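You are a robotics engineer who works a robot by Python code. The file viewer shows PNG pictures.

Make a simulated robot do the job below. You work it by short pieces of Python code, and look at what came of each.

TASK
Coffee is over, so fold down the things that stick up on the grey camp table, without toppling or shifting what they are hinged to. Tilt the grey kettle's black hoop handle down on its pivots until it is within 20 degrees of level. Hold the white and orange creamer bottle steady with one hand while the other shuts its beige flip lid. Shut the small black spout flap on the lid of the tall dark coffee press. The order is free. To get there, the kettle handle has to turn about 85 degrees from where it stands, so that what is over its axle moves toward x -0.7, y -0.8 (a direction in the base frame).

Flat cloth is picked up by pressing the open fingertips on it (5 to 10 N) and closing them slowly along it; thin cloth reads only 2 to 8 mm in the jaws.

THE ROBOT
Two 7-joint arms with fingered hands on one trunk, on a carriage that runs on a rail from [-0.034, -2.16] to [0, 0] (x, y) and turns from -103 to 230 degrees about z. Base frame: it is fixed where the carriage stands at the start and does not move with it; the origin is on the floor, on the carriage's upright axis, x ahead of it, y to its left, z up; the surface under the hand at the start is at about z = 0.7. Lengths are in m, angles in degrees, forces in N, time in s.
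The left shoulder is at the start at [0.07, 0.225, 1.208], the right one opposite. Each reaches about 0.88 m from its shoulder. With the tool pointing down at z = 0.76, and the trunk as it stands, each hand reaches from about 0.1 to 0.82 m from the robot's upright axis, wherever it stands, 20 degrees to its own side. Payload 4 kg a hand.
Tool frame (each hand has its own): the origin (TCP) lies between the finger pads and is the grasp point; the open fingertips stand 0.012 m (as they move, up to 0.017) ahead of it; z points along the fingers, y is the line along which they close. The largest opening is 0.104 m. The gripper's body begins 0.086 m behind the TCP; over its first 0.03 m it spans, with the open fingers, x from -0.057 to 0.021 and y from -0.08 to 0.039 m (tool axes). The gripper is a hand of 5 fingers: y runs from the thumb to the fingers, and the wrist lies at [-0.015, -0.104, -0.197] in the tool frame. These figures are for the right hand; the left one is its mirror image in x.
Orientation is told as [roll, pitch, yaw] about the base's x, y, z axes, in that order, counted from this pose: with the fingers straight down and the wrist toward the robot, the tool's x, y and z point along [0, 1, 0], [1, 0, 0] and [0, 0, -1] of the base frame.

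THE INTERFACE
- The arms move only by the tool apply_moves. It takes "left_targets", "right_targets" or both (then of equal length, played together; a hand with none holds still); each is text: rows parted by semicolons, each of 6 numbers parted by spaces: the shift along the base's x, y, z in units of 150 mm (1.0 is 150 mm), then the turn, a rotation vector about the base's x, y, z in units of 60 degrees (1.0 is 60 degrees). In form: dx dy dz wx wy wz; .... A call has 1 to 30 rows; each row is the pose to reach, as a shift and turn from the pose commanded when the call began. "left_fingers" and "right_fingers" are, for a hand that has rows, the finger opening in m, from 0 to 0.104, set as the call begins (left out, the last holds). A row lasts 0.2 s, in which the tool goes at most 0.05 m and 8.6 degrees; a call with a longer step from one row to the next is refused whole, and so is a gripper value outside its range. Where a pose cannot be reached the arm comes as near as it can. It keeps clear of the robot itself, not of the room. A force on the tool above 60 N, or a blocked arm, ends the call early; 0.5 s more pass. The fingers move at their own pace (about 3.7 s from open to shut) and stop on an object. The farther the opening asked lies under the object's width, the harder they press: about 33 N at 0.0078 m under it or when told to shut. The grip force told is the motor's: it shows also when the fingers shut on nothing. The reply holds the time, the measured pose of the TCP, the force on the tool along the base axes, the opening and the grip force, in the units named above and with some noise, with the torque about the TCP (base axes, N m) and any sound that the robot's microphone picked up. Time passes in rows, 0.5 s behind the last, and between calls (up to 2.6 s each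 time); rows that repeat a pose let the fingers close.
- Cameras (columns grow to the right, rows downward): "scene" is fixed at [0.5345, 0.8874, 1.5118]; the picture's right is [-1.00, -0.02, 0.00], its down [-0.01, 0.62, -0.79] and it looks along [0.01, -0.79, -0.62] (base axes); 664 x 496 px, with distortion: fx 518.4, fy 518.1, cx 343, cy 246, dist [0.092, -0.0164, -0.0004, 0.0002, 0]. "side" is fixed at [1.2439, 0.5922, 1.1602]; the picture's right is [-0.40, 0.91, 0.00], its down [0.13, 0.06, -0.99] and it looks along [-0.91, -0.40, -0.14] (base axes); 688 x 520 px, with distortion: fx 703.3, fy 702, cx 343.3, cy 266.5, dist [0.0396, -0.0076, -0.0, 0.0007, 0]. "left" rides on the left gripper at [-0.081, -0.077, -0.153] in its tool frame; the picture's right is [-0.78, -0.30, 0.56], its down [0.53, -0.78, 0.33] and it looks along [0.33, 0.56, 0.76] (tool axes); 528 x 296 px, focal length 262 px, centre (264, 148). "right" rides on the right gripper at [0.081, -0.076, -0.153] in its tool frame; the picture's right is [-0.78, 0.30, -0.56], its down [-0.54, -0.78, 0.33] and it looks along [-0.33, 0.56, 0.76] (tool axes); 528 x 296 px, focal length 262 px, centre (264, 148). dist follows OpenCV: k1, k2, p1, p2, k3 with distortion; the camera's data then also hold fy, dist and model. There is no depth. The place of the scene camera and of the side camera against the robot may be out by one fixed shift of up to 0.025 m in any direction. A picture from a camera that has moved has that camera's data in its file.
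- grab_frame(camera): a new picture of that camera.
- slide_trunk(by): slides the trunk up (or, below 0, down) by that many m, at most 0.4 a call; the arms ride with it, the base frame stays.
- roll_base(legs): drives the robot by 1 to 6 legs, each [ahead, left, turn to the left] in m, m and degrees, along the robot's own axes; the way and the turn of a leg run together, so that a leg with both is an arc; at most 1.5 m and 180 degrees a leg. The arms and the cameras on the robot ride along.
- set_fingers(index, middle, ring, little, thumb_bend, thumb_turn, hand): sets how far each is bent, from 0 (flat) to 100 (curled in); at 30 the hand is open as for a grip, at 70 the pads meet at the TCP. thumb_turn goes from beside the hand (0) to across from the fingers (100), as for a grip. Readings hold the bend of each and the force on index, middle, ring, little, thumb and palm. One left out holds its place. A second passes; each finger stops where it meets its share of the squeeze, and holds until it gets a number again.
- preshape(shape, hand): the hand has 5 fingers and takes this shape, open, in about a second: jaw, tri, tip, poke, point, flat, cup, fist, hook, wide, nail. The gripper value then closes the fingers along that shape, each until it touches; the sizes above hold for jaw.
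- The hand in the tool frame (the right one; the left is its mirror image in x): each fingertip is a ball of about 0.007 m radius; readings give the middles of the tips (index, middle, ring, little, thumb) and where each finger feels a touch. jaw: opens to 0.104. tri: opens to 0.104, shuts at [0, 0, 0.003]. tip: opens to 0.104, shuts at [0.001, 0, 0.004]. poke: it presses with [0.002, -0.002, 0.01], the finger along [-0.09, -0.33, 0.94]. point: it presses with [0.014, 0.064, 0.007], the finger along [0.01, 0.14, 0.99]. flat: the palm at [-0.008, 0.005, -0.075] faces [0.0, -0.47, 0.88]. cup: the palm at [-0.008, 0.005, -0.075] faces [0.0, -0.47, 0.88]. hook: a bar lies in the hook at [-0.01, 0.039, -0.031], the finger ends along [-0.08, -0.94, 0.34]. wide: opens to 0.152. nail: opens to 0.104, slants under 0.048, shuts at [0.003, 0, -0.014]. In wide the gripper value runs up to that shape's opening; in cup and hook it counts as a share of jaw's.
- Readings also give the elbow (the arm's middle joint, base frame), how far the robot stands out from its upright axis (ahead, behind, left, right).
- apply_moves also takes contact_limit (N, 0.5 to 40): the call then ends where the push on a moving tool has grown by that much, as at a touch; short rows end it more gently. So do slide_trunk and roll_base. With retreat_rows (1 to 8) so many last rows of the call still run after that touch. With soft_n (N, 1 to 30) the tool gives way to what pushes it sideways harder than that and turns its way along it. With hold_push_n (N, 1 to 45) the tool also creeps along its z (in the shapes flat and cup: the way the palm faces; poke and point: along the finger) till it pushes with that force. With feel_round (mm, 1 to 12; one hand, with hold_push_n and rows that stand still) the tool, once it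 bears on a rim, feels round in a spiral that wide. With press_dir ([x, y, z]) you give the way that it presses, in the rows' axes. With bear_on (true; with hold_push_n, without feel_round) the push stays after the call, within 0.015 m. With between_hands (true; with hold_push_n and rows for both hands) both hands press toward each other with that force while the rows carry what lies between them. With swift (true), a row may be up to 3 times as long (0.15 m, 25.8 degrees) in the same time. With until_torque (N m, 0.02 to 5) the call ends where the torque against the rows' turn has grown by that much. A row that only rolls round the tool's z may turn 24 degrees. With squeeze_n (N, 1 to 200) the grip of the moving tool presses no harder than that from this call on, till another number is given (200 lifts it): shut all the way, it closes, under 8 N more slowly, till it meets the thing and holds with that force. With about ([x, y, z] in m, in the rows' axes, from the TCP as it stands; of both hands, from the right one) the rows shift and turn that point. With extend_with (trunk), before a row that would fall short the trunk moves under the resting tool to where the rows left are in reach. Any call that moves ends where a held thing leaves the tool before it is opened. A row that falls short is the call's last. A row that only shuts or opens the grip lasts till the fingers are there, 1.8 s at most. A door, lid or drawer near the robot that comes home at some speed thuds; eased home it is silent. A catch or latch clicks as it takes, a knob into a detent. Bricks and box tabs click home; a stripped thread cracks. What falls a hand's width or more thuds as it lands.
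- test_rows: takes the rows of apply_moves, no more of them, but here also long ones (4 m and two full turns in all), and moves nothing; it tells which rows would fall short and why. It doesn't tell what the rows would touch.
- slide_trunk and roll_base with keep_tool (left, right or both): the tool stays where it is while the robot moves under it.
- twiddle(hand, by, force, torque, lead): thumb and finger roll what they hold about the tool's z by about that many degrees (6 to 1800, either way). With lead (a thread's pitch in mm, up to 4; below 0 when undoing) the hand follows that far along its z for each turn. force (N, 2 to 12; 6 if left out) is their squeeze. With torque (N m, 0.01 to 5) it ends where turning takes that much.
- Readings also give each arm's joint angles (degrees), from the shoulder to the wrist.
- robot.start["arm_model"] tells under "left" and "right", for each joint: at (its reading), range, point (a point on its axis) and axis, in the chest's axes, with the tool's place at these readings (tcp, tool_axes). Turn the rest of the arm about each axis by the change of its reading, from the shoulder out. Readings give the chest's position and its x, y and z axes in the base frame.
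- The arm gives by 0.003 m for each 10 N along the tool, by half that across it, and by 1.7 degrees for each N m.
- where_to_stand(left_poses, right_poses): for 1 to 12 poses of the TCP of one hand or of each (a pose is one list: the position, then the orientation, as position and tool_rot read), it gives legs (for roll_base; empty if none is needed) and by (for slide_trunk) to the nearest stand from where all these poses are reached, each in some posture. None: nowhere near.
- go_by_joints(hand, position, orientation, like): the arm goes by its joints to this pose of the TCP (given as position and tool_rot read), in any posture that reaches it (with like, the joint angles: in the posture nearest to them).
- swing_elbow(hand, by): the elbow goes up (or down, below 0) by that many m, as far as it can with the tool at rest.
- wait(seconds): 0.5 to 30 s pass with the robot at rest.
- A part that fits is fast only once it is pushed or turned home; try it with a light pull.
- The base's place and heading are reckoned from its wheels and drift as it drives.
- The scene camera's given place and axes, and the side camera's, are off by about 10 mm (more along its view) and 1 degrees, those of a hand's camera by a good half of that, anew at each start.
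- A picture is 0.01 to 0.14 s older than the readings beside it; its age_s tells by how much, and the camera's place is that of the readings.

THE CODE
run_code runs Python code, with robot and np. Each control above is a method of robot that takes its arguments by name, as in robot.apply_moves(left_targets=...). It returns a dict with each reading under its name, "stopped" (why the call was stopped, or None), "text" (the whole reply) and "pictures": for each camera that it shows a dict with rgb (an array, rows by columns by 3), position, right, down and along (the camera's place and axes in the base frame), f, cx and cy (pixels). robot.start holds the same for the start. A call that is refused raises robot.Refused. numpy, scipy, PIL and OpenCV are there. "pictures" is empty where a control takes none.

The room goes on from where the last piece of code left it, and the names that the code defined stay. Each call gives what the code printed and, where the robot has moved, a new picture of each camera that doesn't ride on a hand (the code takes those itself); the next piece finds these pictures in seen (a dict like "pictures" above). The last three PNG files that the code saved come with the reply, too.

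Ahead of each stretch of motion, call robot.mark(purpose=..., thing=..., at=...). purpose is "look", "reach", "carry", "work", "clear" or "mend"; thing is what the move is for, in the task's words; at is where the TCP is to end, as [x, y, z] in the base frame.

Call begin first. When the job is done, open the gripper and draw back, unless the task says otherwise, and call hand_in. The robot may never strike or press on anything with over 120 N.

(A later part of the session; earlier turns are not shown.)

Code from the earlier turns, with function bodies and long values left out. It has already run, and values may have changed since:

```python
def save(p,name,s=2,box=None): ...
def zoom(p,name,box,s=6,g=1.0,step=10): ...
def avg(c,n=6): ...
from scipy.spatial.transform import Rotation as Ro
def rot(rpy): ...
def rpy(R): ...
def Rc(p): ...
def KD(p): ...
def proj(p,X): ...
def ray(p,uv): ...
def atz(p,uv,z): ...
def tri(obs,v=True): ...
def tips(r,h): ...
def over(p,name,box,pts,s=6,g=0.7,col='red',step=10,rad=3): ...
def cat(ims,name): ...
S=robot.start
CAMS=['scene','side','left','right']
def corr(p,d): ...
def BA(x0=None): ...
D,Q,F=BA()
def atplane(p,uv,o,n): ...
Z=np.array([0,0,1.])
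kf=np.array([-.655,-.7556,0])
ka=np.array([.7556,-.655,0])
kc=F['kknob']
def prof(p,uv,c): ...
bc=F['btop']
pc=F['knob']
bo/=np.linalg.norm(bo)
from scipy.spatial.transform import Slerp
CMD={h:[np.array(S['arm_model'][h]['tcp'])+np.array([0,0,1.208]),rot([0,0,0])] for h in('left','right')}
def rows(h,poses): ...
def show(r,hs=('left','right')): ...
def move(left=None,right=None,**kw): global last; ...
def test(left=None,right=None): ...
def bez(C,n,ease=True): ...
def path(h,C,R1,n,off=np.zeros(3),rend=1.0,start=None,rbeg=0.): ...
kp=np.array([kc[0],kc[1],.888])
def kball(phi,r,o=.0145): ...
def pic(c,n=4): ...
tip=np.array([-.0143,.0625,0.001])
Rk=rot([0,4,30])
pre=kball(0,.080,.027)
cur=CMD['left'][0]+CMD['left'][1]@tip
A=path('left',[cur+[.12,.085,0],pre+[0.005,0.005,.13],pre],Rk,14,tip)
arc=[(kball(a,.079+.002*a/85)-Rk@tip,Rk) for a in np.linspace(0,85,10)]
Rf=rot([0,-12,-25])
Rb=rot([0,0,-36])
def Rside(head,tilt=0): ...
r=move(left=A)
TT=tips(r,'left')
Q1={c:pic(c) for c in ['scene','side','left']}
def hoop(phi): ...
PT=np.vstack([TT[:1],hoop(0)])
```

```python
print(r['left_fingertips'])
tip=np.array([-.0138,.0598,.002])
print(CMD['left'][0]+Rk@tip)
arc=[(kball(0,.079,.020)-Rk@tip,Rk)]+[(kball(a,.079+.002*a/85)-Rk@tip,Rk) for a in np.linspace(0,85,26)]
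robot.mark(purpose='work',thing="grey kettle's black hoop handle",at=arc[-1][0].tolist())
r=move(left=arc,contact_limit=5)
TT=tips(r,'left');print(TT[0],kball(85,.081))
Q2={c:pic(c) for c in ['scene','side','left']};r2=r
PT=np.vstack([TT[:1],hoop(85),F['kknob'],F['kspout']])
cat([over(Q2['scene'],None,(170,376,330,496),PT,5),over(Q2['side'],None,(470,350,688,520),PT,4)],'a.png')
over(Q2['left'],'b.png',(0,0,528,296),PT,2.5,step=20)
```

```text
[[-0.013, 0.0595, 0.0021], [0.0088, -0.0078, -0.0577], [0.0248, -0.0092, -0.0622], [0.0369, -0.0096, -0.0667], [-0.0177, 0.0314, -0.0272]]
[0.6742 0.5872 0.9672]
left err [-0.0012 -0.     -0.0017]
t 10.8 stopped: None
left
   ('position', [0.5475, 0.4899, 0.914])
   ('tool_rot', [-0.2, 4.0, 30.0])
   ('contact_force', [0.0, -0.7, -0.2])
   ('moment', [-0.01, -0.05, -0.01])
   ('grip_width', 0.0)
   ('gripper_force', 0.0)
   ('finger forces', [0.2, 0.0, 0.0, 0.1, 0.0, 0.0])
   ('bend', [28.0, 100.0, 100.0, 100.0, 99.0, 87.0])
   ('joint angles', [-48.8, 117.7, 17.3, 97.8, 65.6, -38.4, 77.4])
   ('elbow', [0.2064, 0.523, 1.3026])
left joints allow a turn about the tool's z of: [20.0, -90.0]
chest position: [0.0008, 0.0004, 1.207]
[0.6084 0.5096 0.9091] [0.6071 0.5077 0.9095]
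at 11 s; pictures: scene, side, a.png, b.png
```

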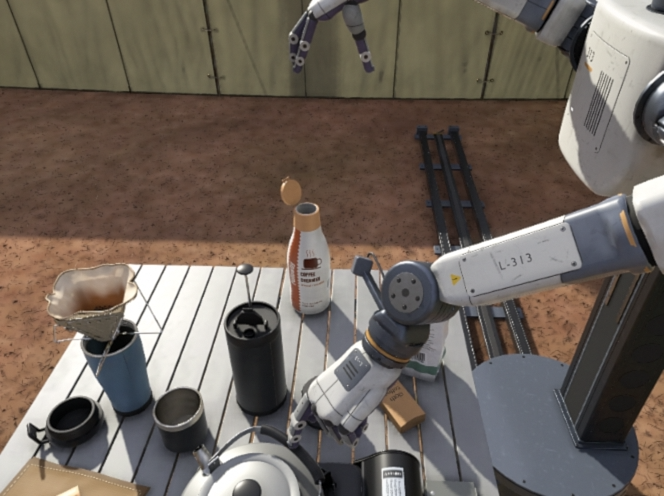

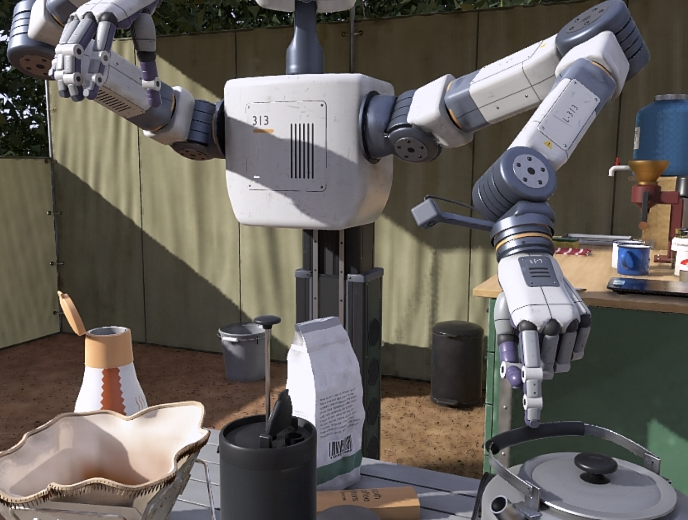

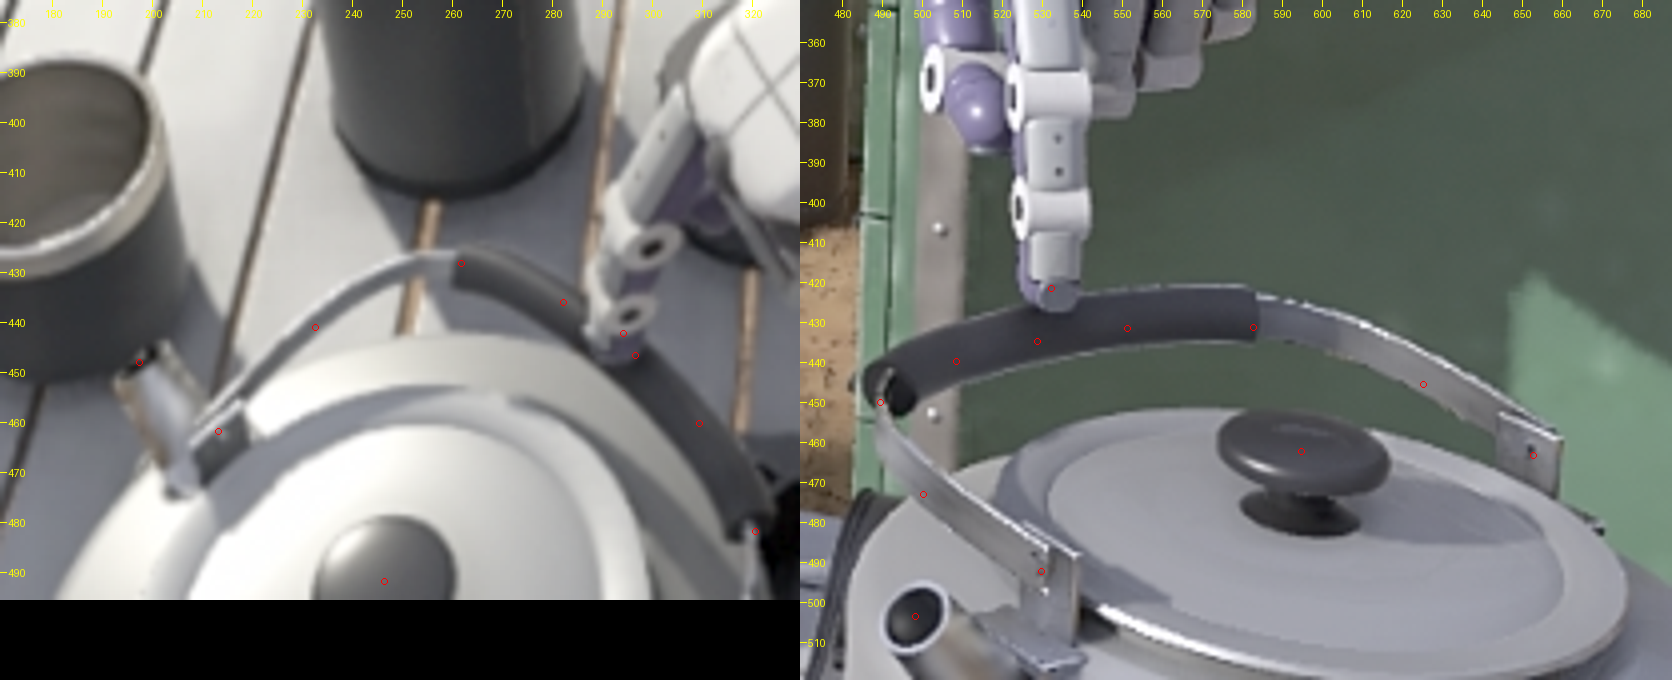

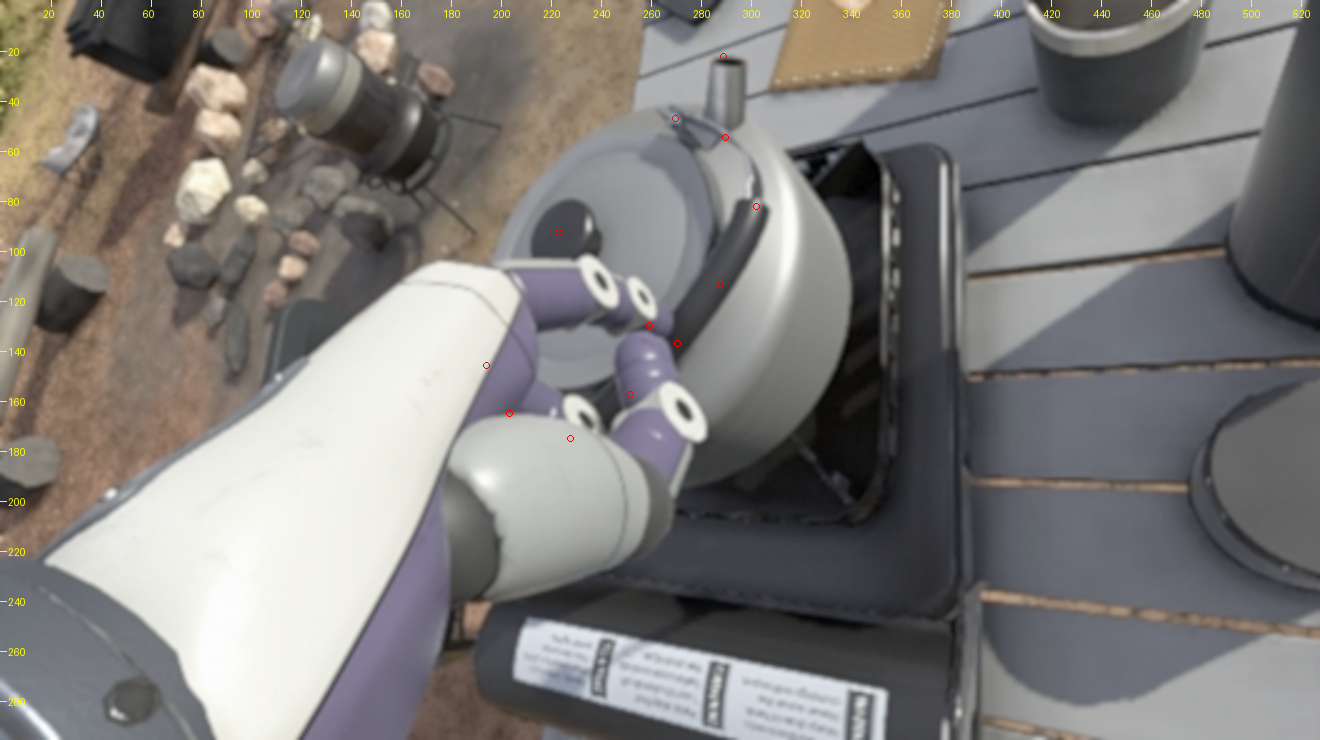

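```python
tip=np.array([-.0138,.0610,.0017])
fh=np.array([.701,.294,.899]);fu=F['ftab']-fh;fu[0]=0;fu/=np.linalg.norm(fu);fn=np.cross([1,0,0],fu)
print('flap outline',[atplane(Q['scene0'],uv,fh,fn) for uv in[(241.7,308.5),(252.3,308.5),(253,310),(257,313),(260.5,317),(263,322)]])
Rf=rot([0,-10,-22])
cur=CMD['left'][0]+CMD['left'][1]@tip
e=np.array([.672,.284,.952])
A=path('left',[cur+[0,-.005,.075],np.array([.62,.31,1.0]),e],Rf,14,tip,rbeg=.05,rend=.95)
for p,R in A:print(p+R@tip)
test(left=A)
robot.mark(purpose='reach',thing="small black spout flap of the coffee press",at=(np.array([.688,.283,.924])-Rf@tip).tolist())
r=move(left=A)
TT=tips(r,'left');print(TT[0],r['left_fingertips'][0])
Q3={c:pic(c,6) for c in CAMS};r3=r
PT=np.vstack([TT[:1]]+[F[k] for k in['knob','hole','ftab','lugA','lugB']])
cat([over(Q3['scene'],None,(215,255,305,350),PT,9,.55),over(Q3['side'],None,(210,305,325,460),PT,6,.55)],'a.png')
over(Q3['left'],'b.png',(150,0,400,220),PT,5,.6)
over(Q3['right'],'c.png',(0,20,120,140),PT,7,.6)
```

```text
flap outline [array([0.7096, 0.299 , 0.9361]), array([0.693 , 0.299 , 0.9364]), array([0.6923, 0.2985, 0.9327]), array([0.6869, 0.2975, 0.9253]), array([0.6825, 0.2962, 0.9152]), array([0.6799, 0.2944, 0.9024])]
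[0.6082 0.5071 0.9175]
[0.6085 0.502  0.9297]
[0.6094 0.4907 0.9433]
[0.611  0.4734 0.9556]
[0.6134 0.4516 0.9655]
[0.6168 0.4271 0.9727]
[0.6211 0.4011 0.9774]
[0.6265 0.375  0.9794]
[0.6331 0.35   0.9789]
[0.6408 0.3275 0.9758]
[0.6495 0.3088 0.9705]
[0.6586 0.2952 0.9637]
[0.6667 0.2873 0.9568]
[0.672 0.284 0.952]
left 14 max step 0.0211816770891499 5.830184723163486
every row is in reach
left fingertips at the last pose, as now bent (base frame): [[0.673, 0.283, 0.954], [0.609, 0.334, 0.999], [0.612, 0.35, 1.002], [0.615, 0.362, 1.007], [0.638, 0.293, 0.975]]
left err [ 0.0014 -0.0005 -0.002 ]
t 13.9 stopped: None
left
   ('position', [0.6226, 0.3189, 0.9411])
   ('tool_rot', [0.2, -10.0, -22.2])
   ('contact_force', [0.2, 0.1, -0.5])
   ('moment', [-0.02, 0.0, -0.03])
   ('grip_width', 0.0)
   ('gripper_force', 0.1)
   ('finger forces', [0.0, 0.0, 0.0, 0.0, 0.0, 0.0])
   ('bend', [29.0, 100.0, 100.0, 100.0, 99.0, 87.0])
   ('joint angles', [-56.5, 129.8, 23.6, 97.0, 68.3, -5.2, 45.6])
   ('elbow', [0.2695, 0.4777, 1.3182])
left joints allow a turn about the tool's z of: [0.0, -100.0]
chest position: [0.0008, 0.0006, 1.207]
[0.6749 0.2831 0.9514] [-0.0134, 0.0628, 0.0006]
at 14 s; pictures: scene, side, a.png, b.png, c.png
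```

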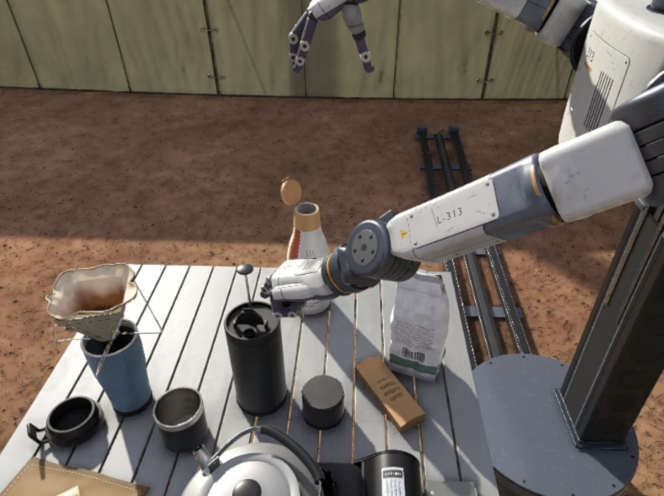

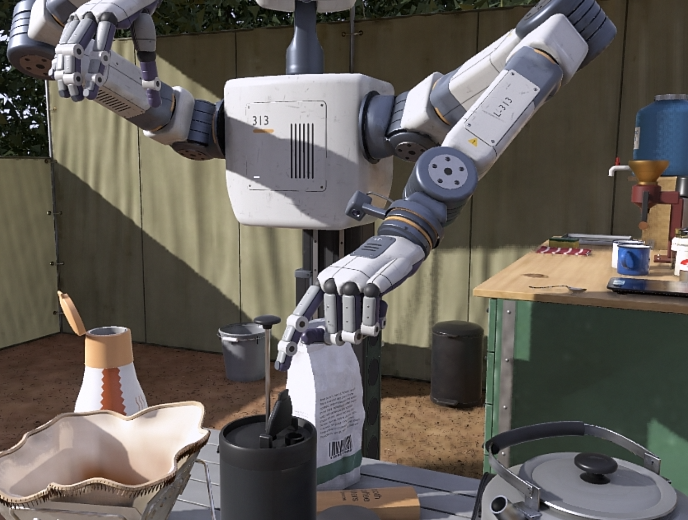

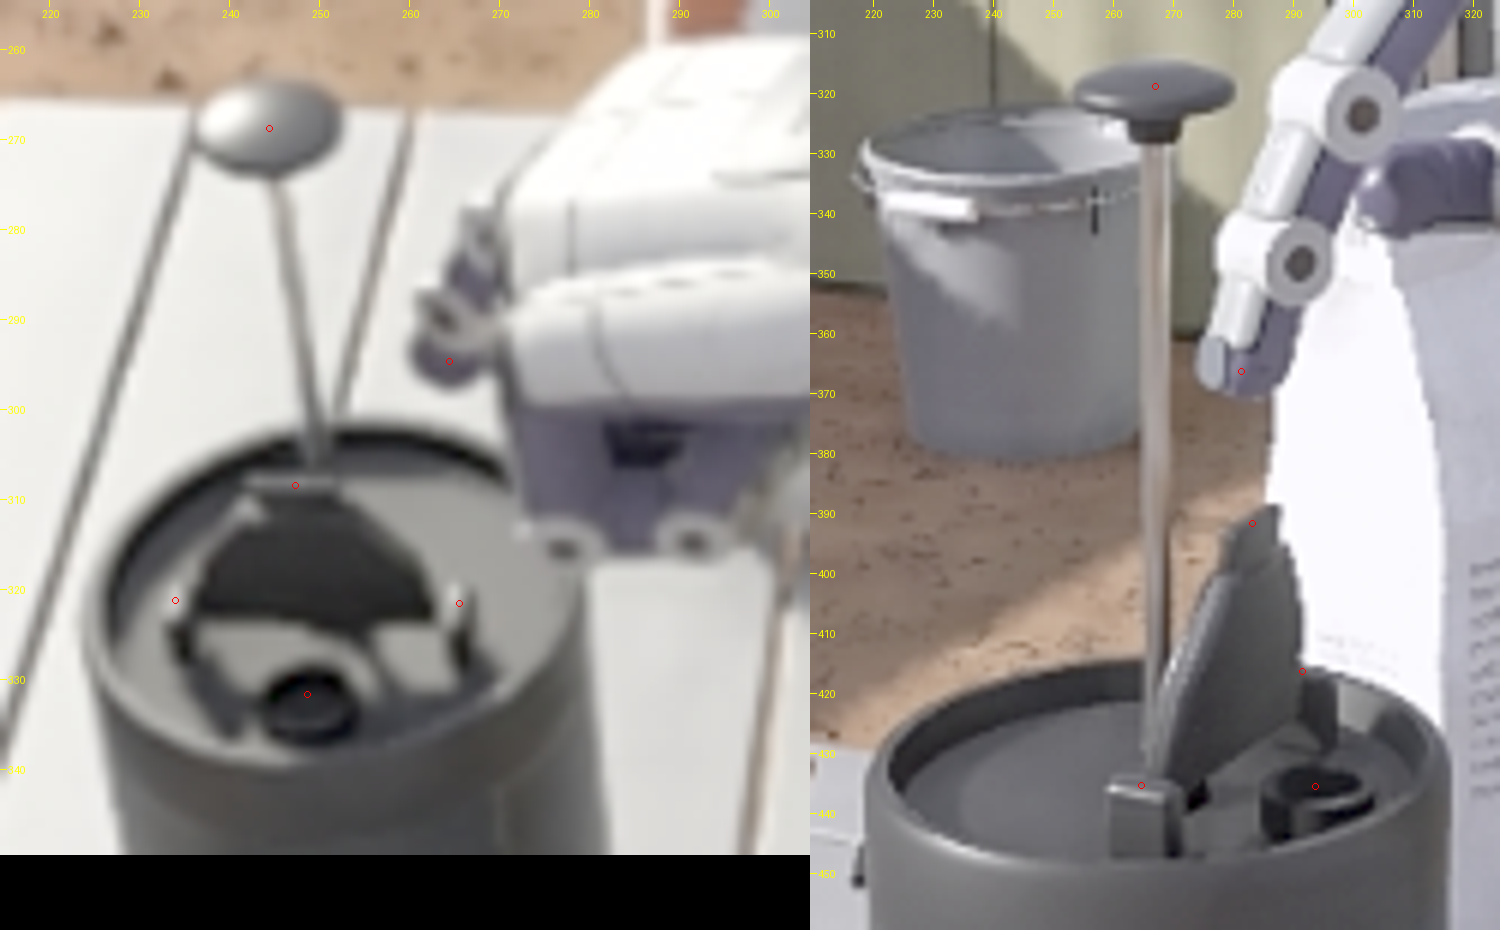

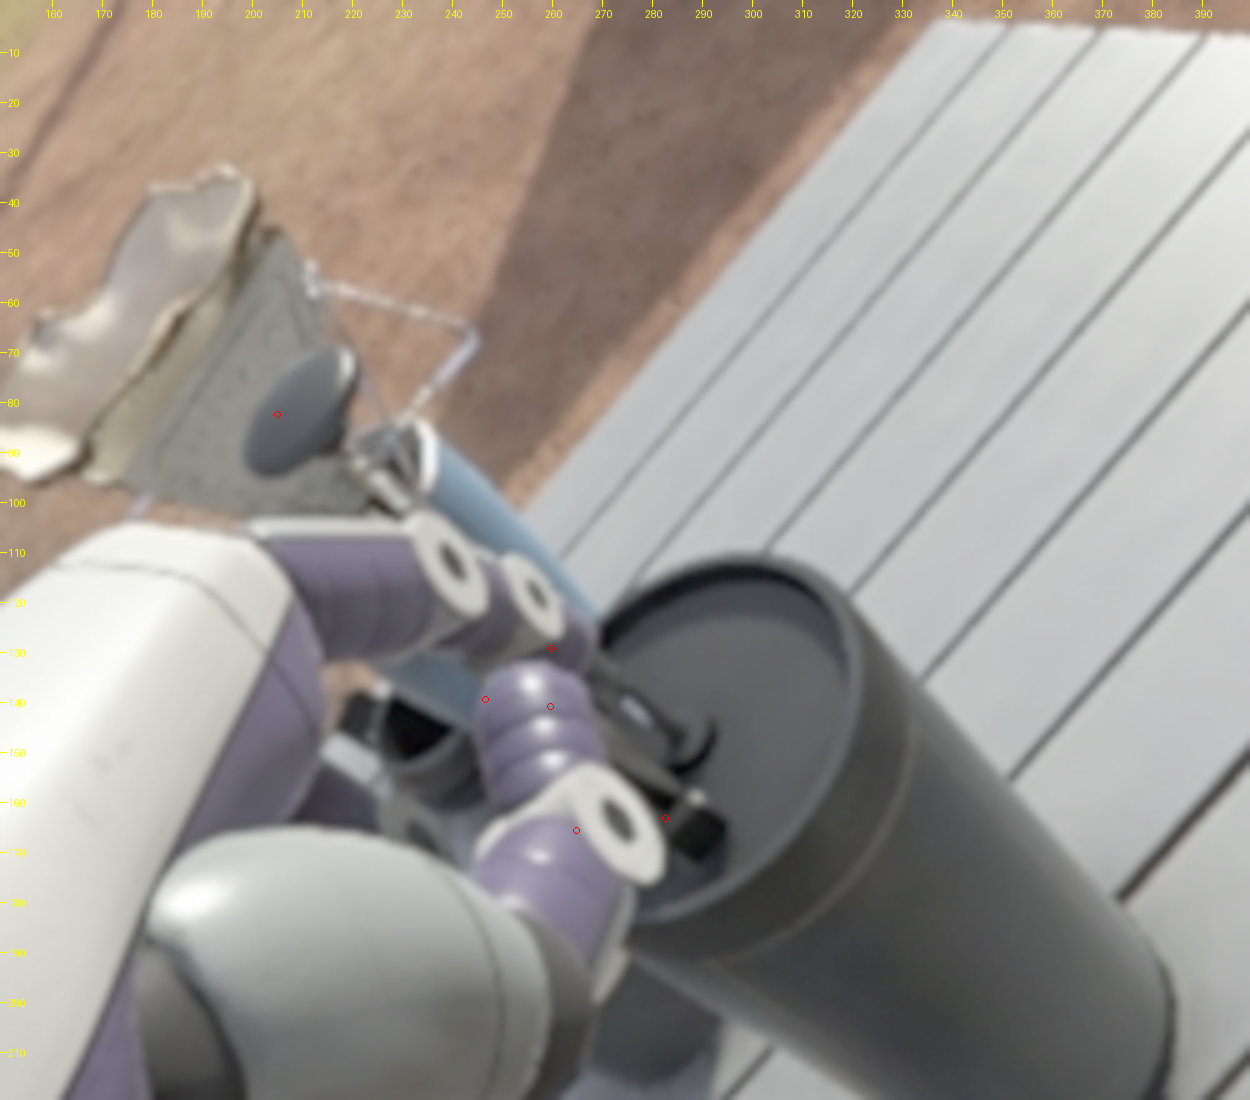

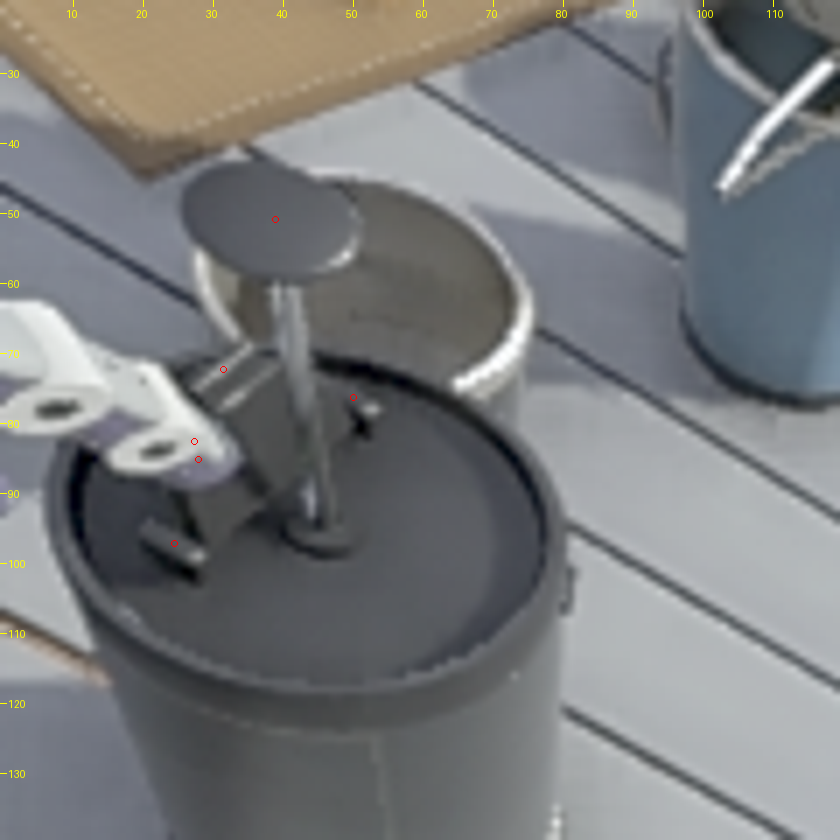

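```python
B=tri([(Q3['scene'],(264.3,293.3)),(Q3['side'],(281.5,364.3)),(Q3['right'],(29.5,84.5))])
dl=B-(CMD['left'][0]+Rf@tip);print('dl',dl)
def fball(th,s=.025,o=.0095):
    a=np.radians(th);x=np.interp(th,[30,50,65,82],[.7005,.698,.6935,.689])
    return np.array([x,fh[1]+s*np.cos(a)-o*np.sin(a),fh[2]+s*np.sin(a)+o*np.cos(a)])
W=list(bez([B,[.682,.2815,.938],[.6878,.2795,.924],[.6882,.2855,.9245]],9,False)[0])+[fball(t) for t in np.linspace(78,4,12)]
for w in W:print(w,round(np.linalg.norm((w-pc)[:2]),4))
A=[(w-dl-Rf@tip,Rf) for w in W]
assert np.linalg.norm(dl)<.006
robot.mark(purpose='work',thing="small black spout flap of the coffee press",at=A[-1][0].tolist())
r=move(left=A,contact_limit=3.5)
TT=tips(r,'left');print(TT[0],r['left_fingertips'][0])
Q4={c:pic(c,6) for c in CAMS};r4=r
PT=np.vstack([TT[:1]]+[F[k] for k in['knob','lugA','lugB']])
cat([over(Q4['scene'],None,(215,255,305,350),PT,9,.55),over(Q4['side'],None,(210,345,335,470),PT,7,.55)],'a.png')
cat([over(Q4['left'],None,(200,30,380,200),PT,5,.6),over(Q4['right'],None,(0,20,100,140),PT,7,.6)],'b.png')
```

```text
[0.6753 0.2824 0.9534] [array([-0.1,  0.1]), array([-1. ,  0.1]), array([-1., -0.])]
dl [ 0.0033 -0.0016  0.0014]
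[0.6768 0.2822 0.95  ] 0.0239
[0.6783 0.2819 0.9465] 0.0225
[0.6797 0.2817 0.9431] 0.021
[0.6812 0.2815 0.9397] 0.0195
[0.6827 0.2814 0.9363] 0.0181
[0.6842 0.2814 0.9328] 0.0166
[0.6857 0.2816 0.9294] 0.0151
[0.6872 0.2826 0.9262] 0.0135
[0.6882 0.2855 0.9245] 0.0128
[0.6901 0.2899 0.9254] 0.0129
[0.6918 0.293  0.9257] 0.0137
[0.6936 0.2962 0.9257] 0.0153
[0.6957 0.2993 0.9252] 0.0174
[0.6977 0.3023 0.9244] 0.0199
[0.6987 0.3052 0.9233] 0.0227
[0.6995 0.308  0.9218] 0.0254
[0.7004 0.3106 0.92  ] 0.0279
[0.7005 0.3129 0.9179] 0.0303
[0.7005 0.315  0.9156] 0.0324
[0.7005 0.3168 0.913 ] 0.0342
[0.7005 0.3183 0.9102] 0.0356
left err [ 0.0005 -0.0007  0.0002]
t 18.5 stopped: None
left
   ('position', [0.6469, 0.3546, 0.9001])
   ('tool_rot', [0.2, -10.1, -22.2])
   ('contact_force', [0.6, -0.3, 0.0])
   ('moment', [0.0, 0.02, -0.01])
   ('grip_width', 0.0962)
   ('gripper_force', 0.0)
   ('finger forces', [0.3, 0.0, 0.0, 0.0, 0.0, 0.0])
   ('bend', [29.0, 100.0, 100.0, 100.0, 99.0, 87.0])
   ('joint angles', [-62.9, 136.7, 16.2, 85.5, 68.5, 8.0, 50.2])
   ('elbow', [0.3026, 0.4567, 1.3039])
left joints allow a turn about the tool's z of: [30.0, 0.0]
chest position: [0.0007, 0.0005, 1.207]
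[0.6992 0.3188 0.9105] [-0.0134, 0.0628, 0.0006]
at 18 s; pictures: scene, side, a.png, b.png
```

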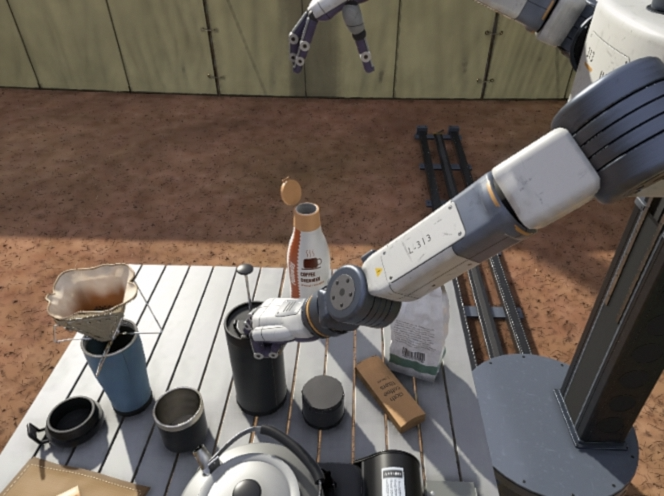

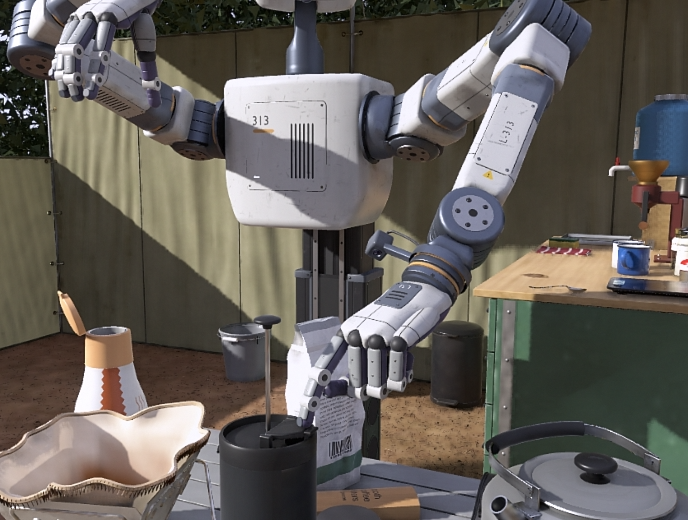

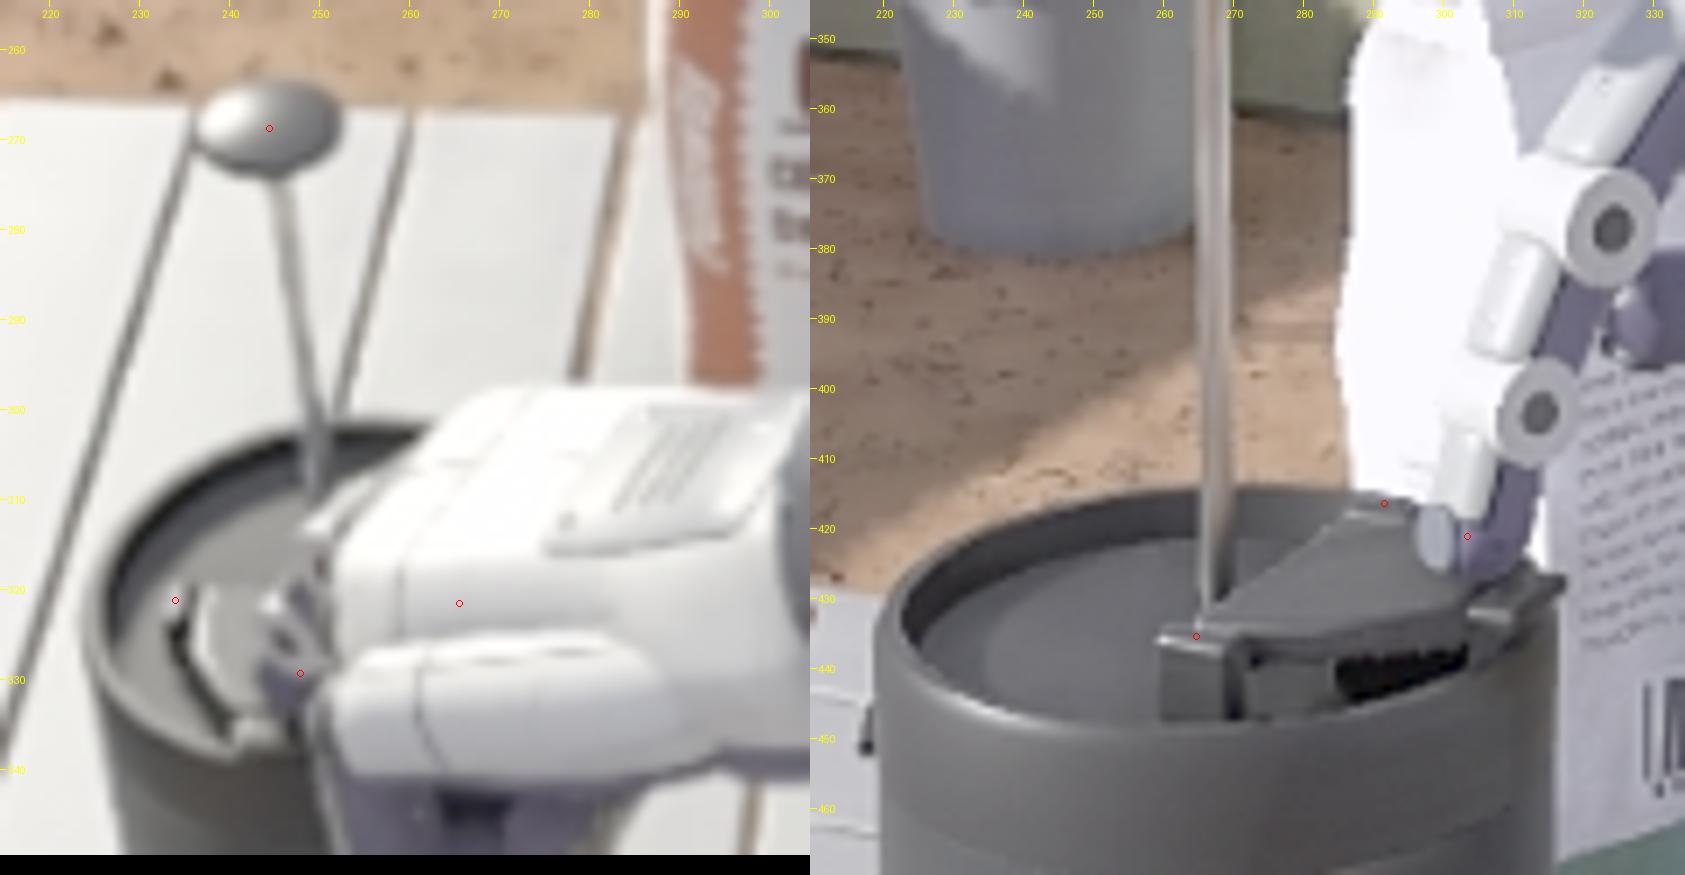

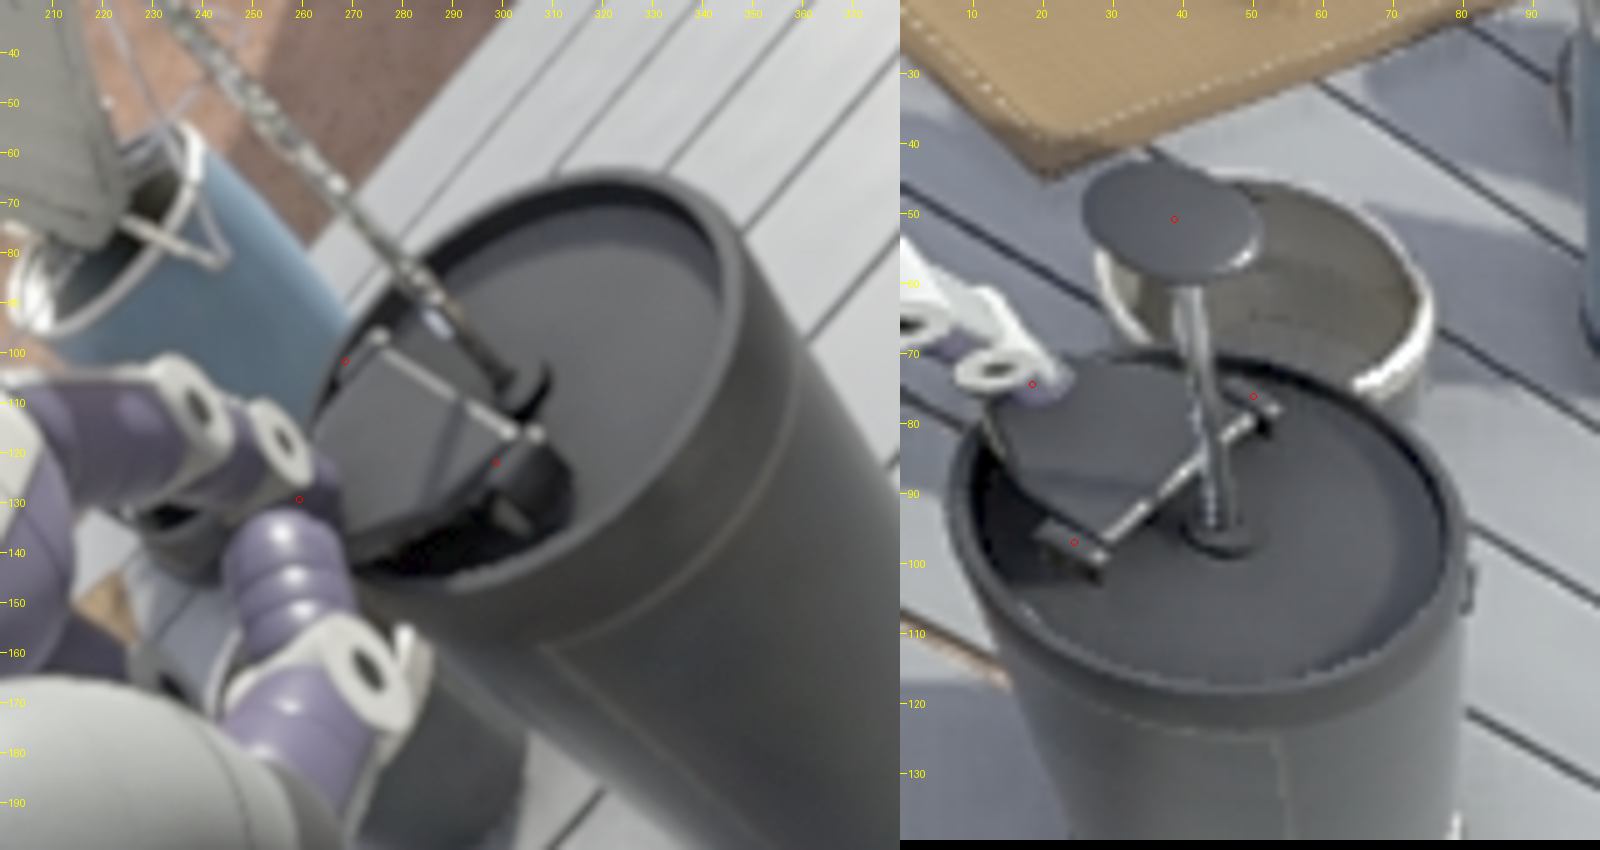

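```python
p0=CMD['left'][0].copy()
A=[(p0+np.array([-.00025,-.00015,-.001])*i,Rf) for i in range(1,9)]
robot.mark(purpose='work',thing="small black spout flap of the coffee press",at=A[4][0].tolist())
r=move(left=A,contact_limit=5)
TT=tips(r,'left');print(TT[0],r['left_fingertips'][0])
Q5={c:pic(c,6) for c in CAMS};r5=r
PT=np.vstack([TT[:1]]+[F[k] for k in['knob','lugA','lugB']])
cat([over(Q5['scene'],None,(215,255,305,350),PT,9,.55),over(Q5['side'],None,(210,345,335,470),PT,7,.55)],'a.png')
cat([over(Q5['left'],None,(200,30,380,200),PT,5,.6),over(Q5['right'],None,(0,20,100,140),PT,7,.6)],'b.png')
```

```text
left err [ 0.0012 -0.0005  0.0037]
t 20.6 stopped: stopped in row 8 (left hand): the force on the tool changed by as much as was asked; the commanded pose now lies on the row's line, as far along as the tool got
left
   ('position', [0.6456, 0.3536, 0.8956])
   ('tool_rot', [0.2, -10.5, -22.0])
   ('contact_force', [-0.2, 0.1, 2.0])
   ('moment', [-0.08, -0.07, 0.11])
   ('grip_width', 0.0)
   ('gripper_force', 0.0)
   ('finger forces', [1.8, 0.0, 0.0, 0.0, 0.0, 0.0])
   ('bend', [27.0, 100.0, 100.0, 100.0, 99.0, 87.0])
   ('joint angles', [-64.3, 134.8, 19.1, 85.7, 68.7, 6.4, 47.9])
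   ('elbow', [0.2988, 0.4643, 1.296])
left_touch: [[-0.0141, 0.0633, 0.0048], -, -, -, -]
left joints allow a turn about the tool's z of: [30.0, 0.0]
chest position: [0.0005, 0.0004, 1.207]
heard: thud
stopped in row 8 (left hand): the force on the tool changed by as much as was asked; the commanded pose now lies on the row's line, as far along as the tool got
[0.6988 0.3176 0.9075] [-0.0135, 0.0639, -0.0003]
at 21 s; pictures: scene, side, a.png, b.png
```

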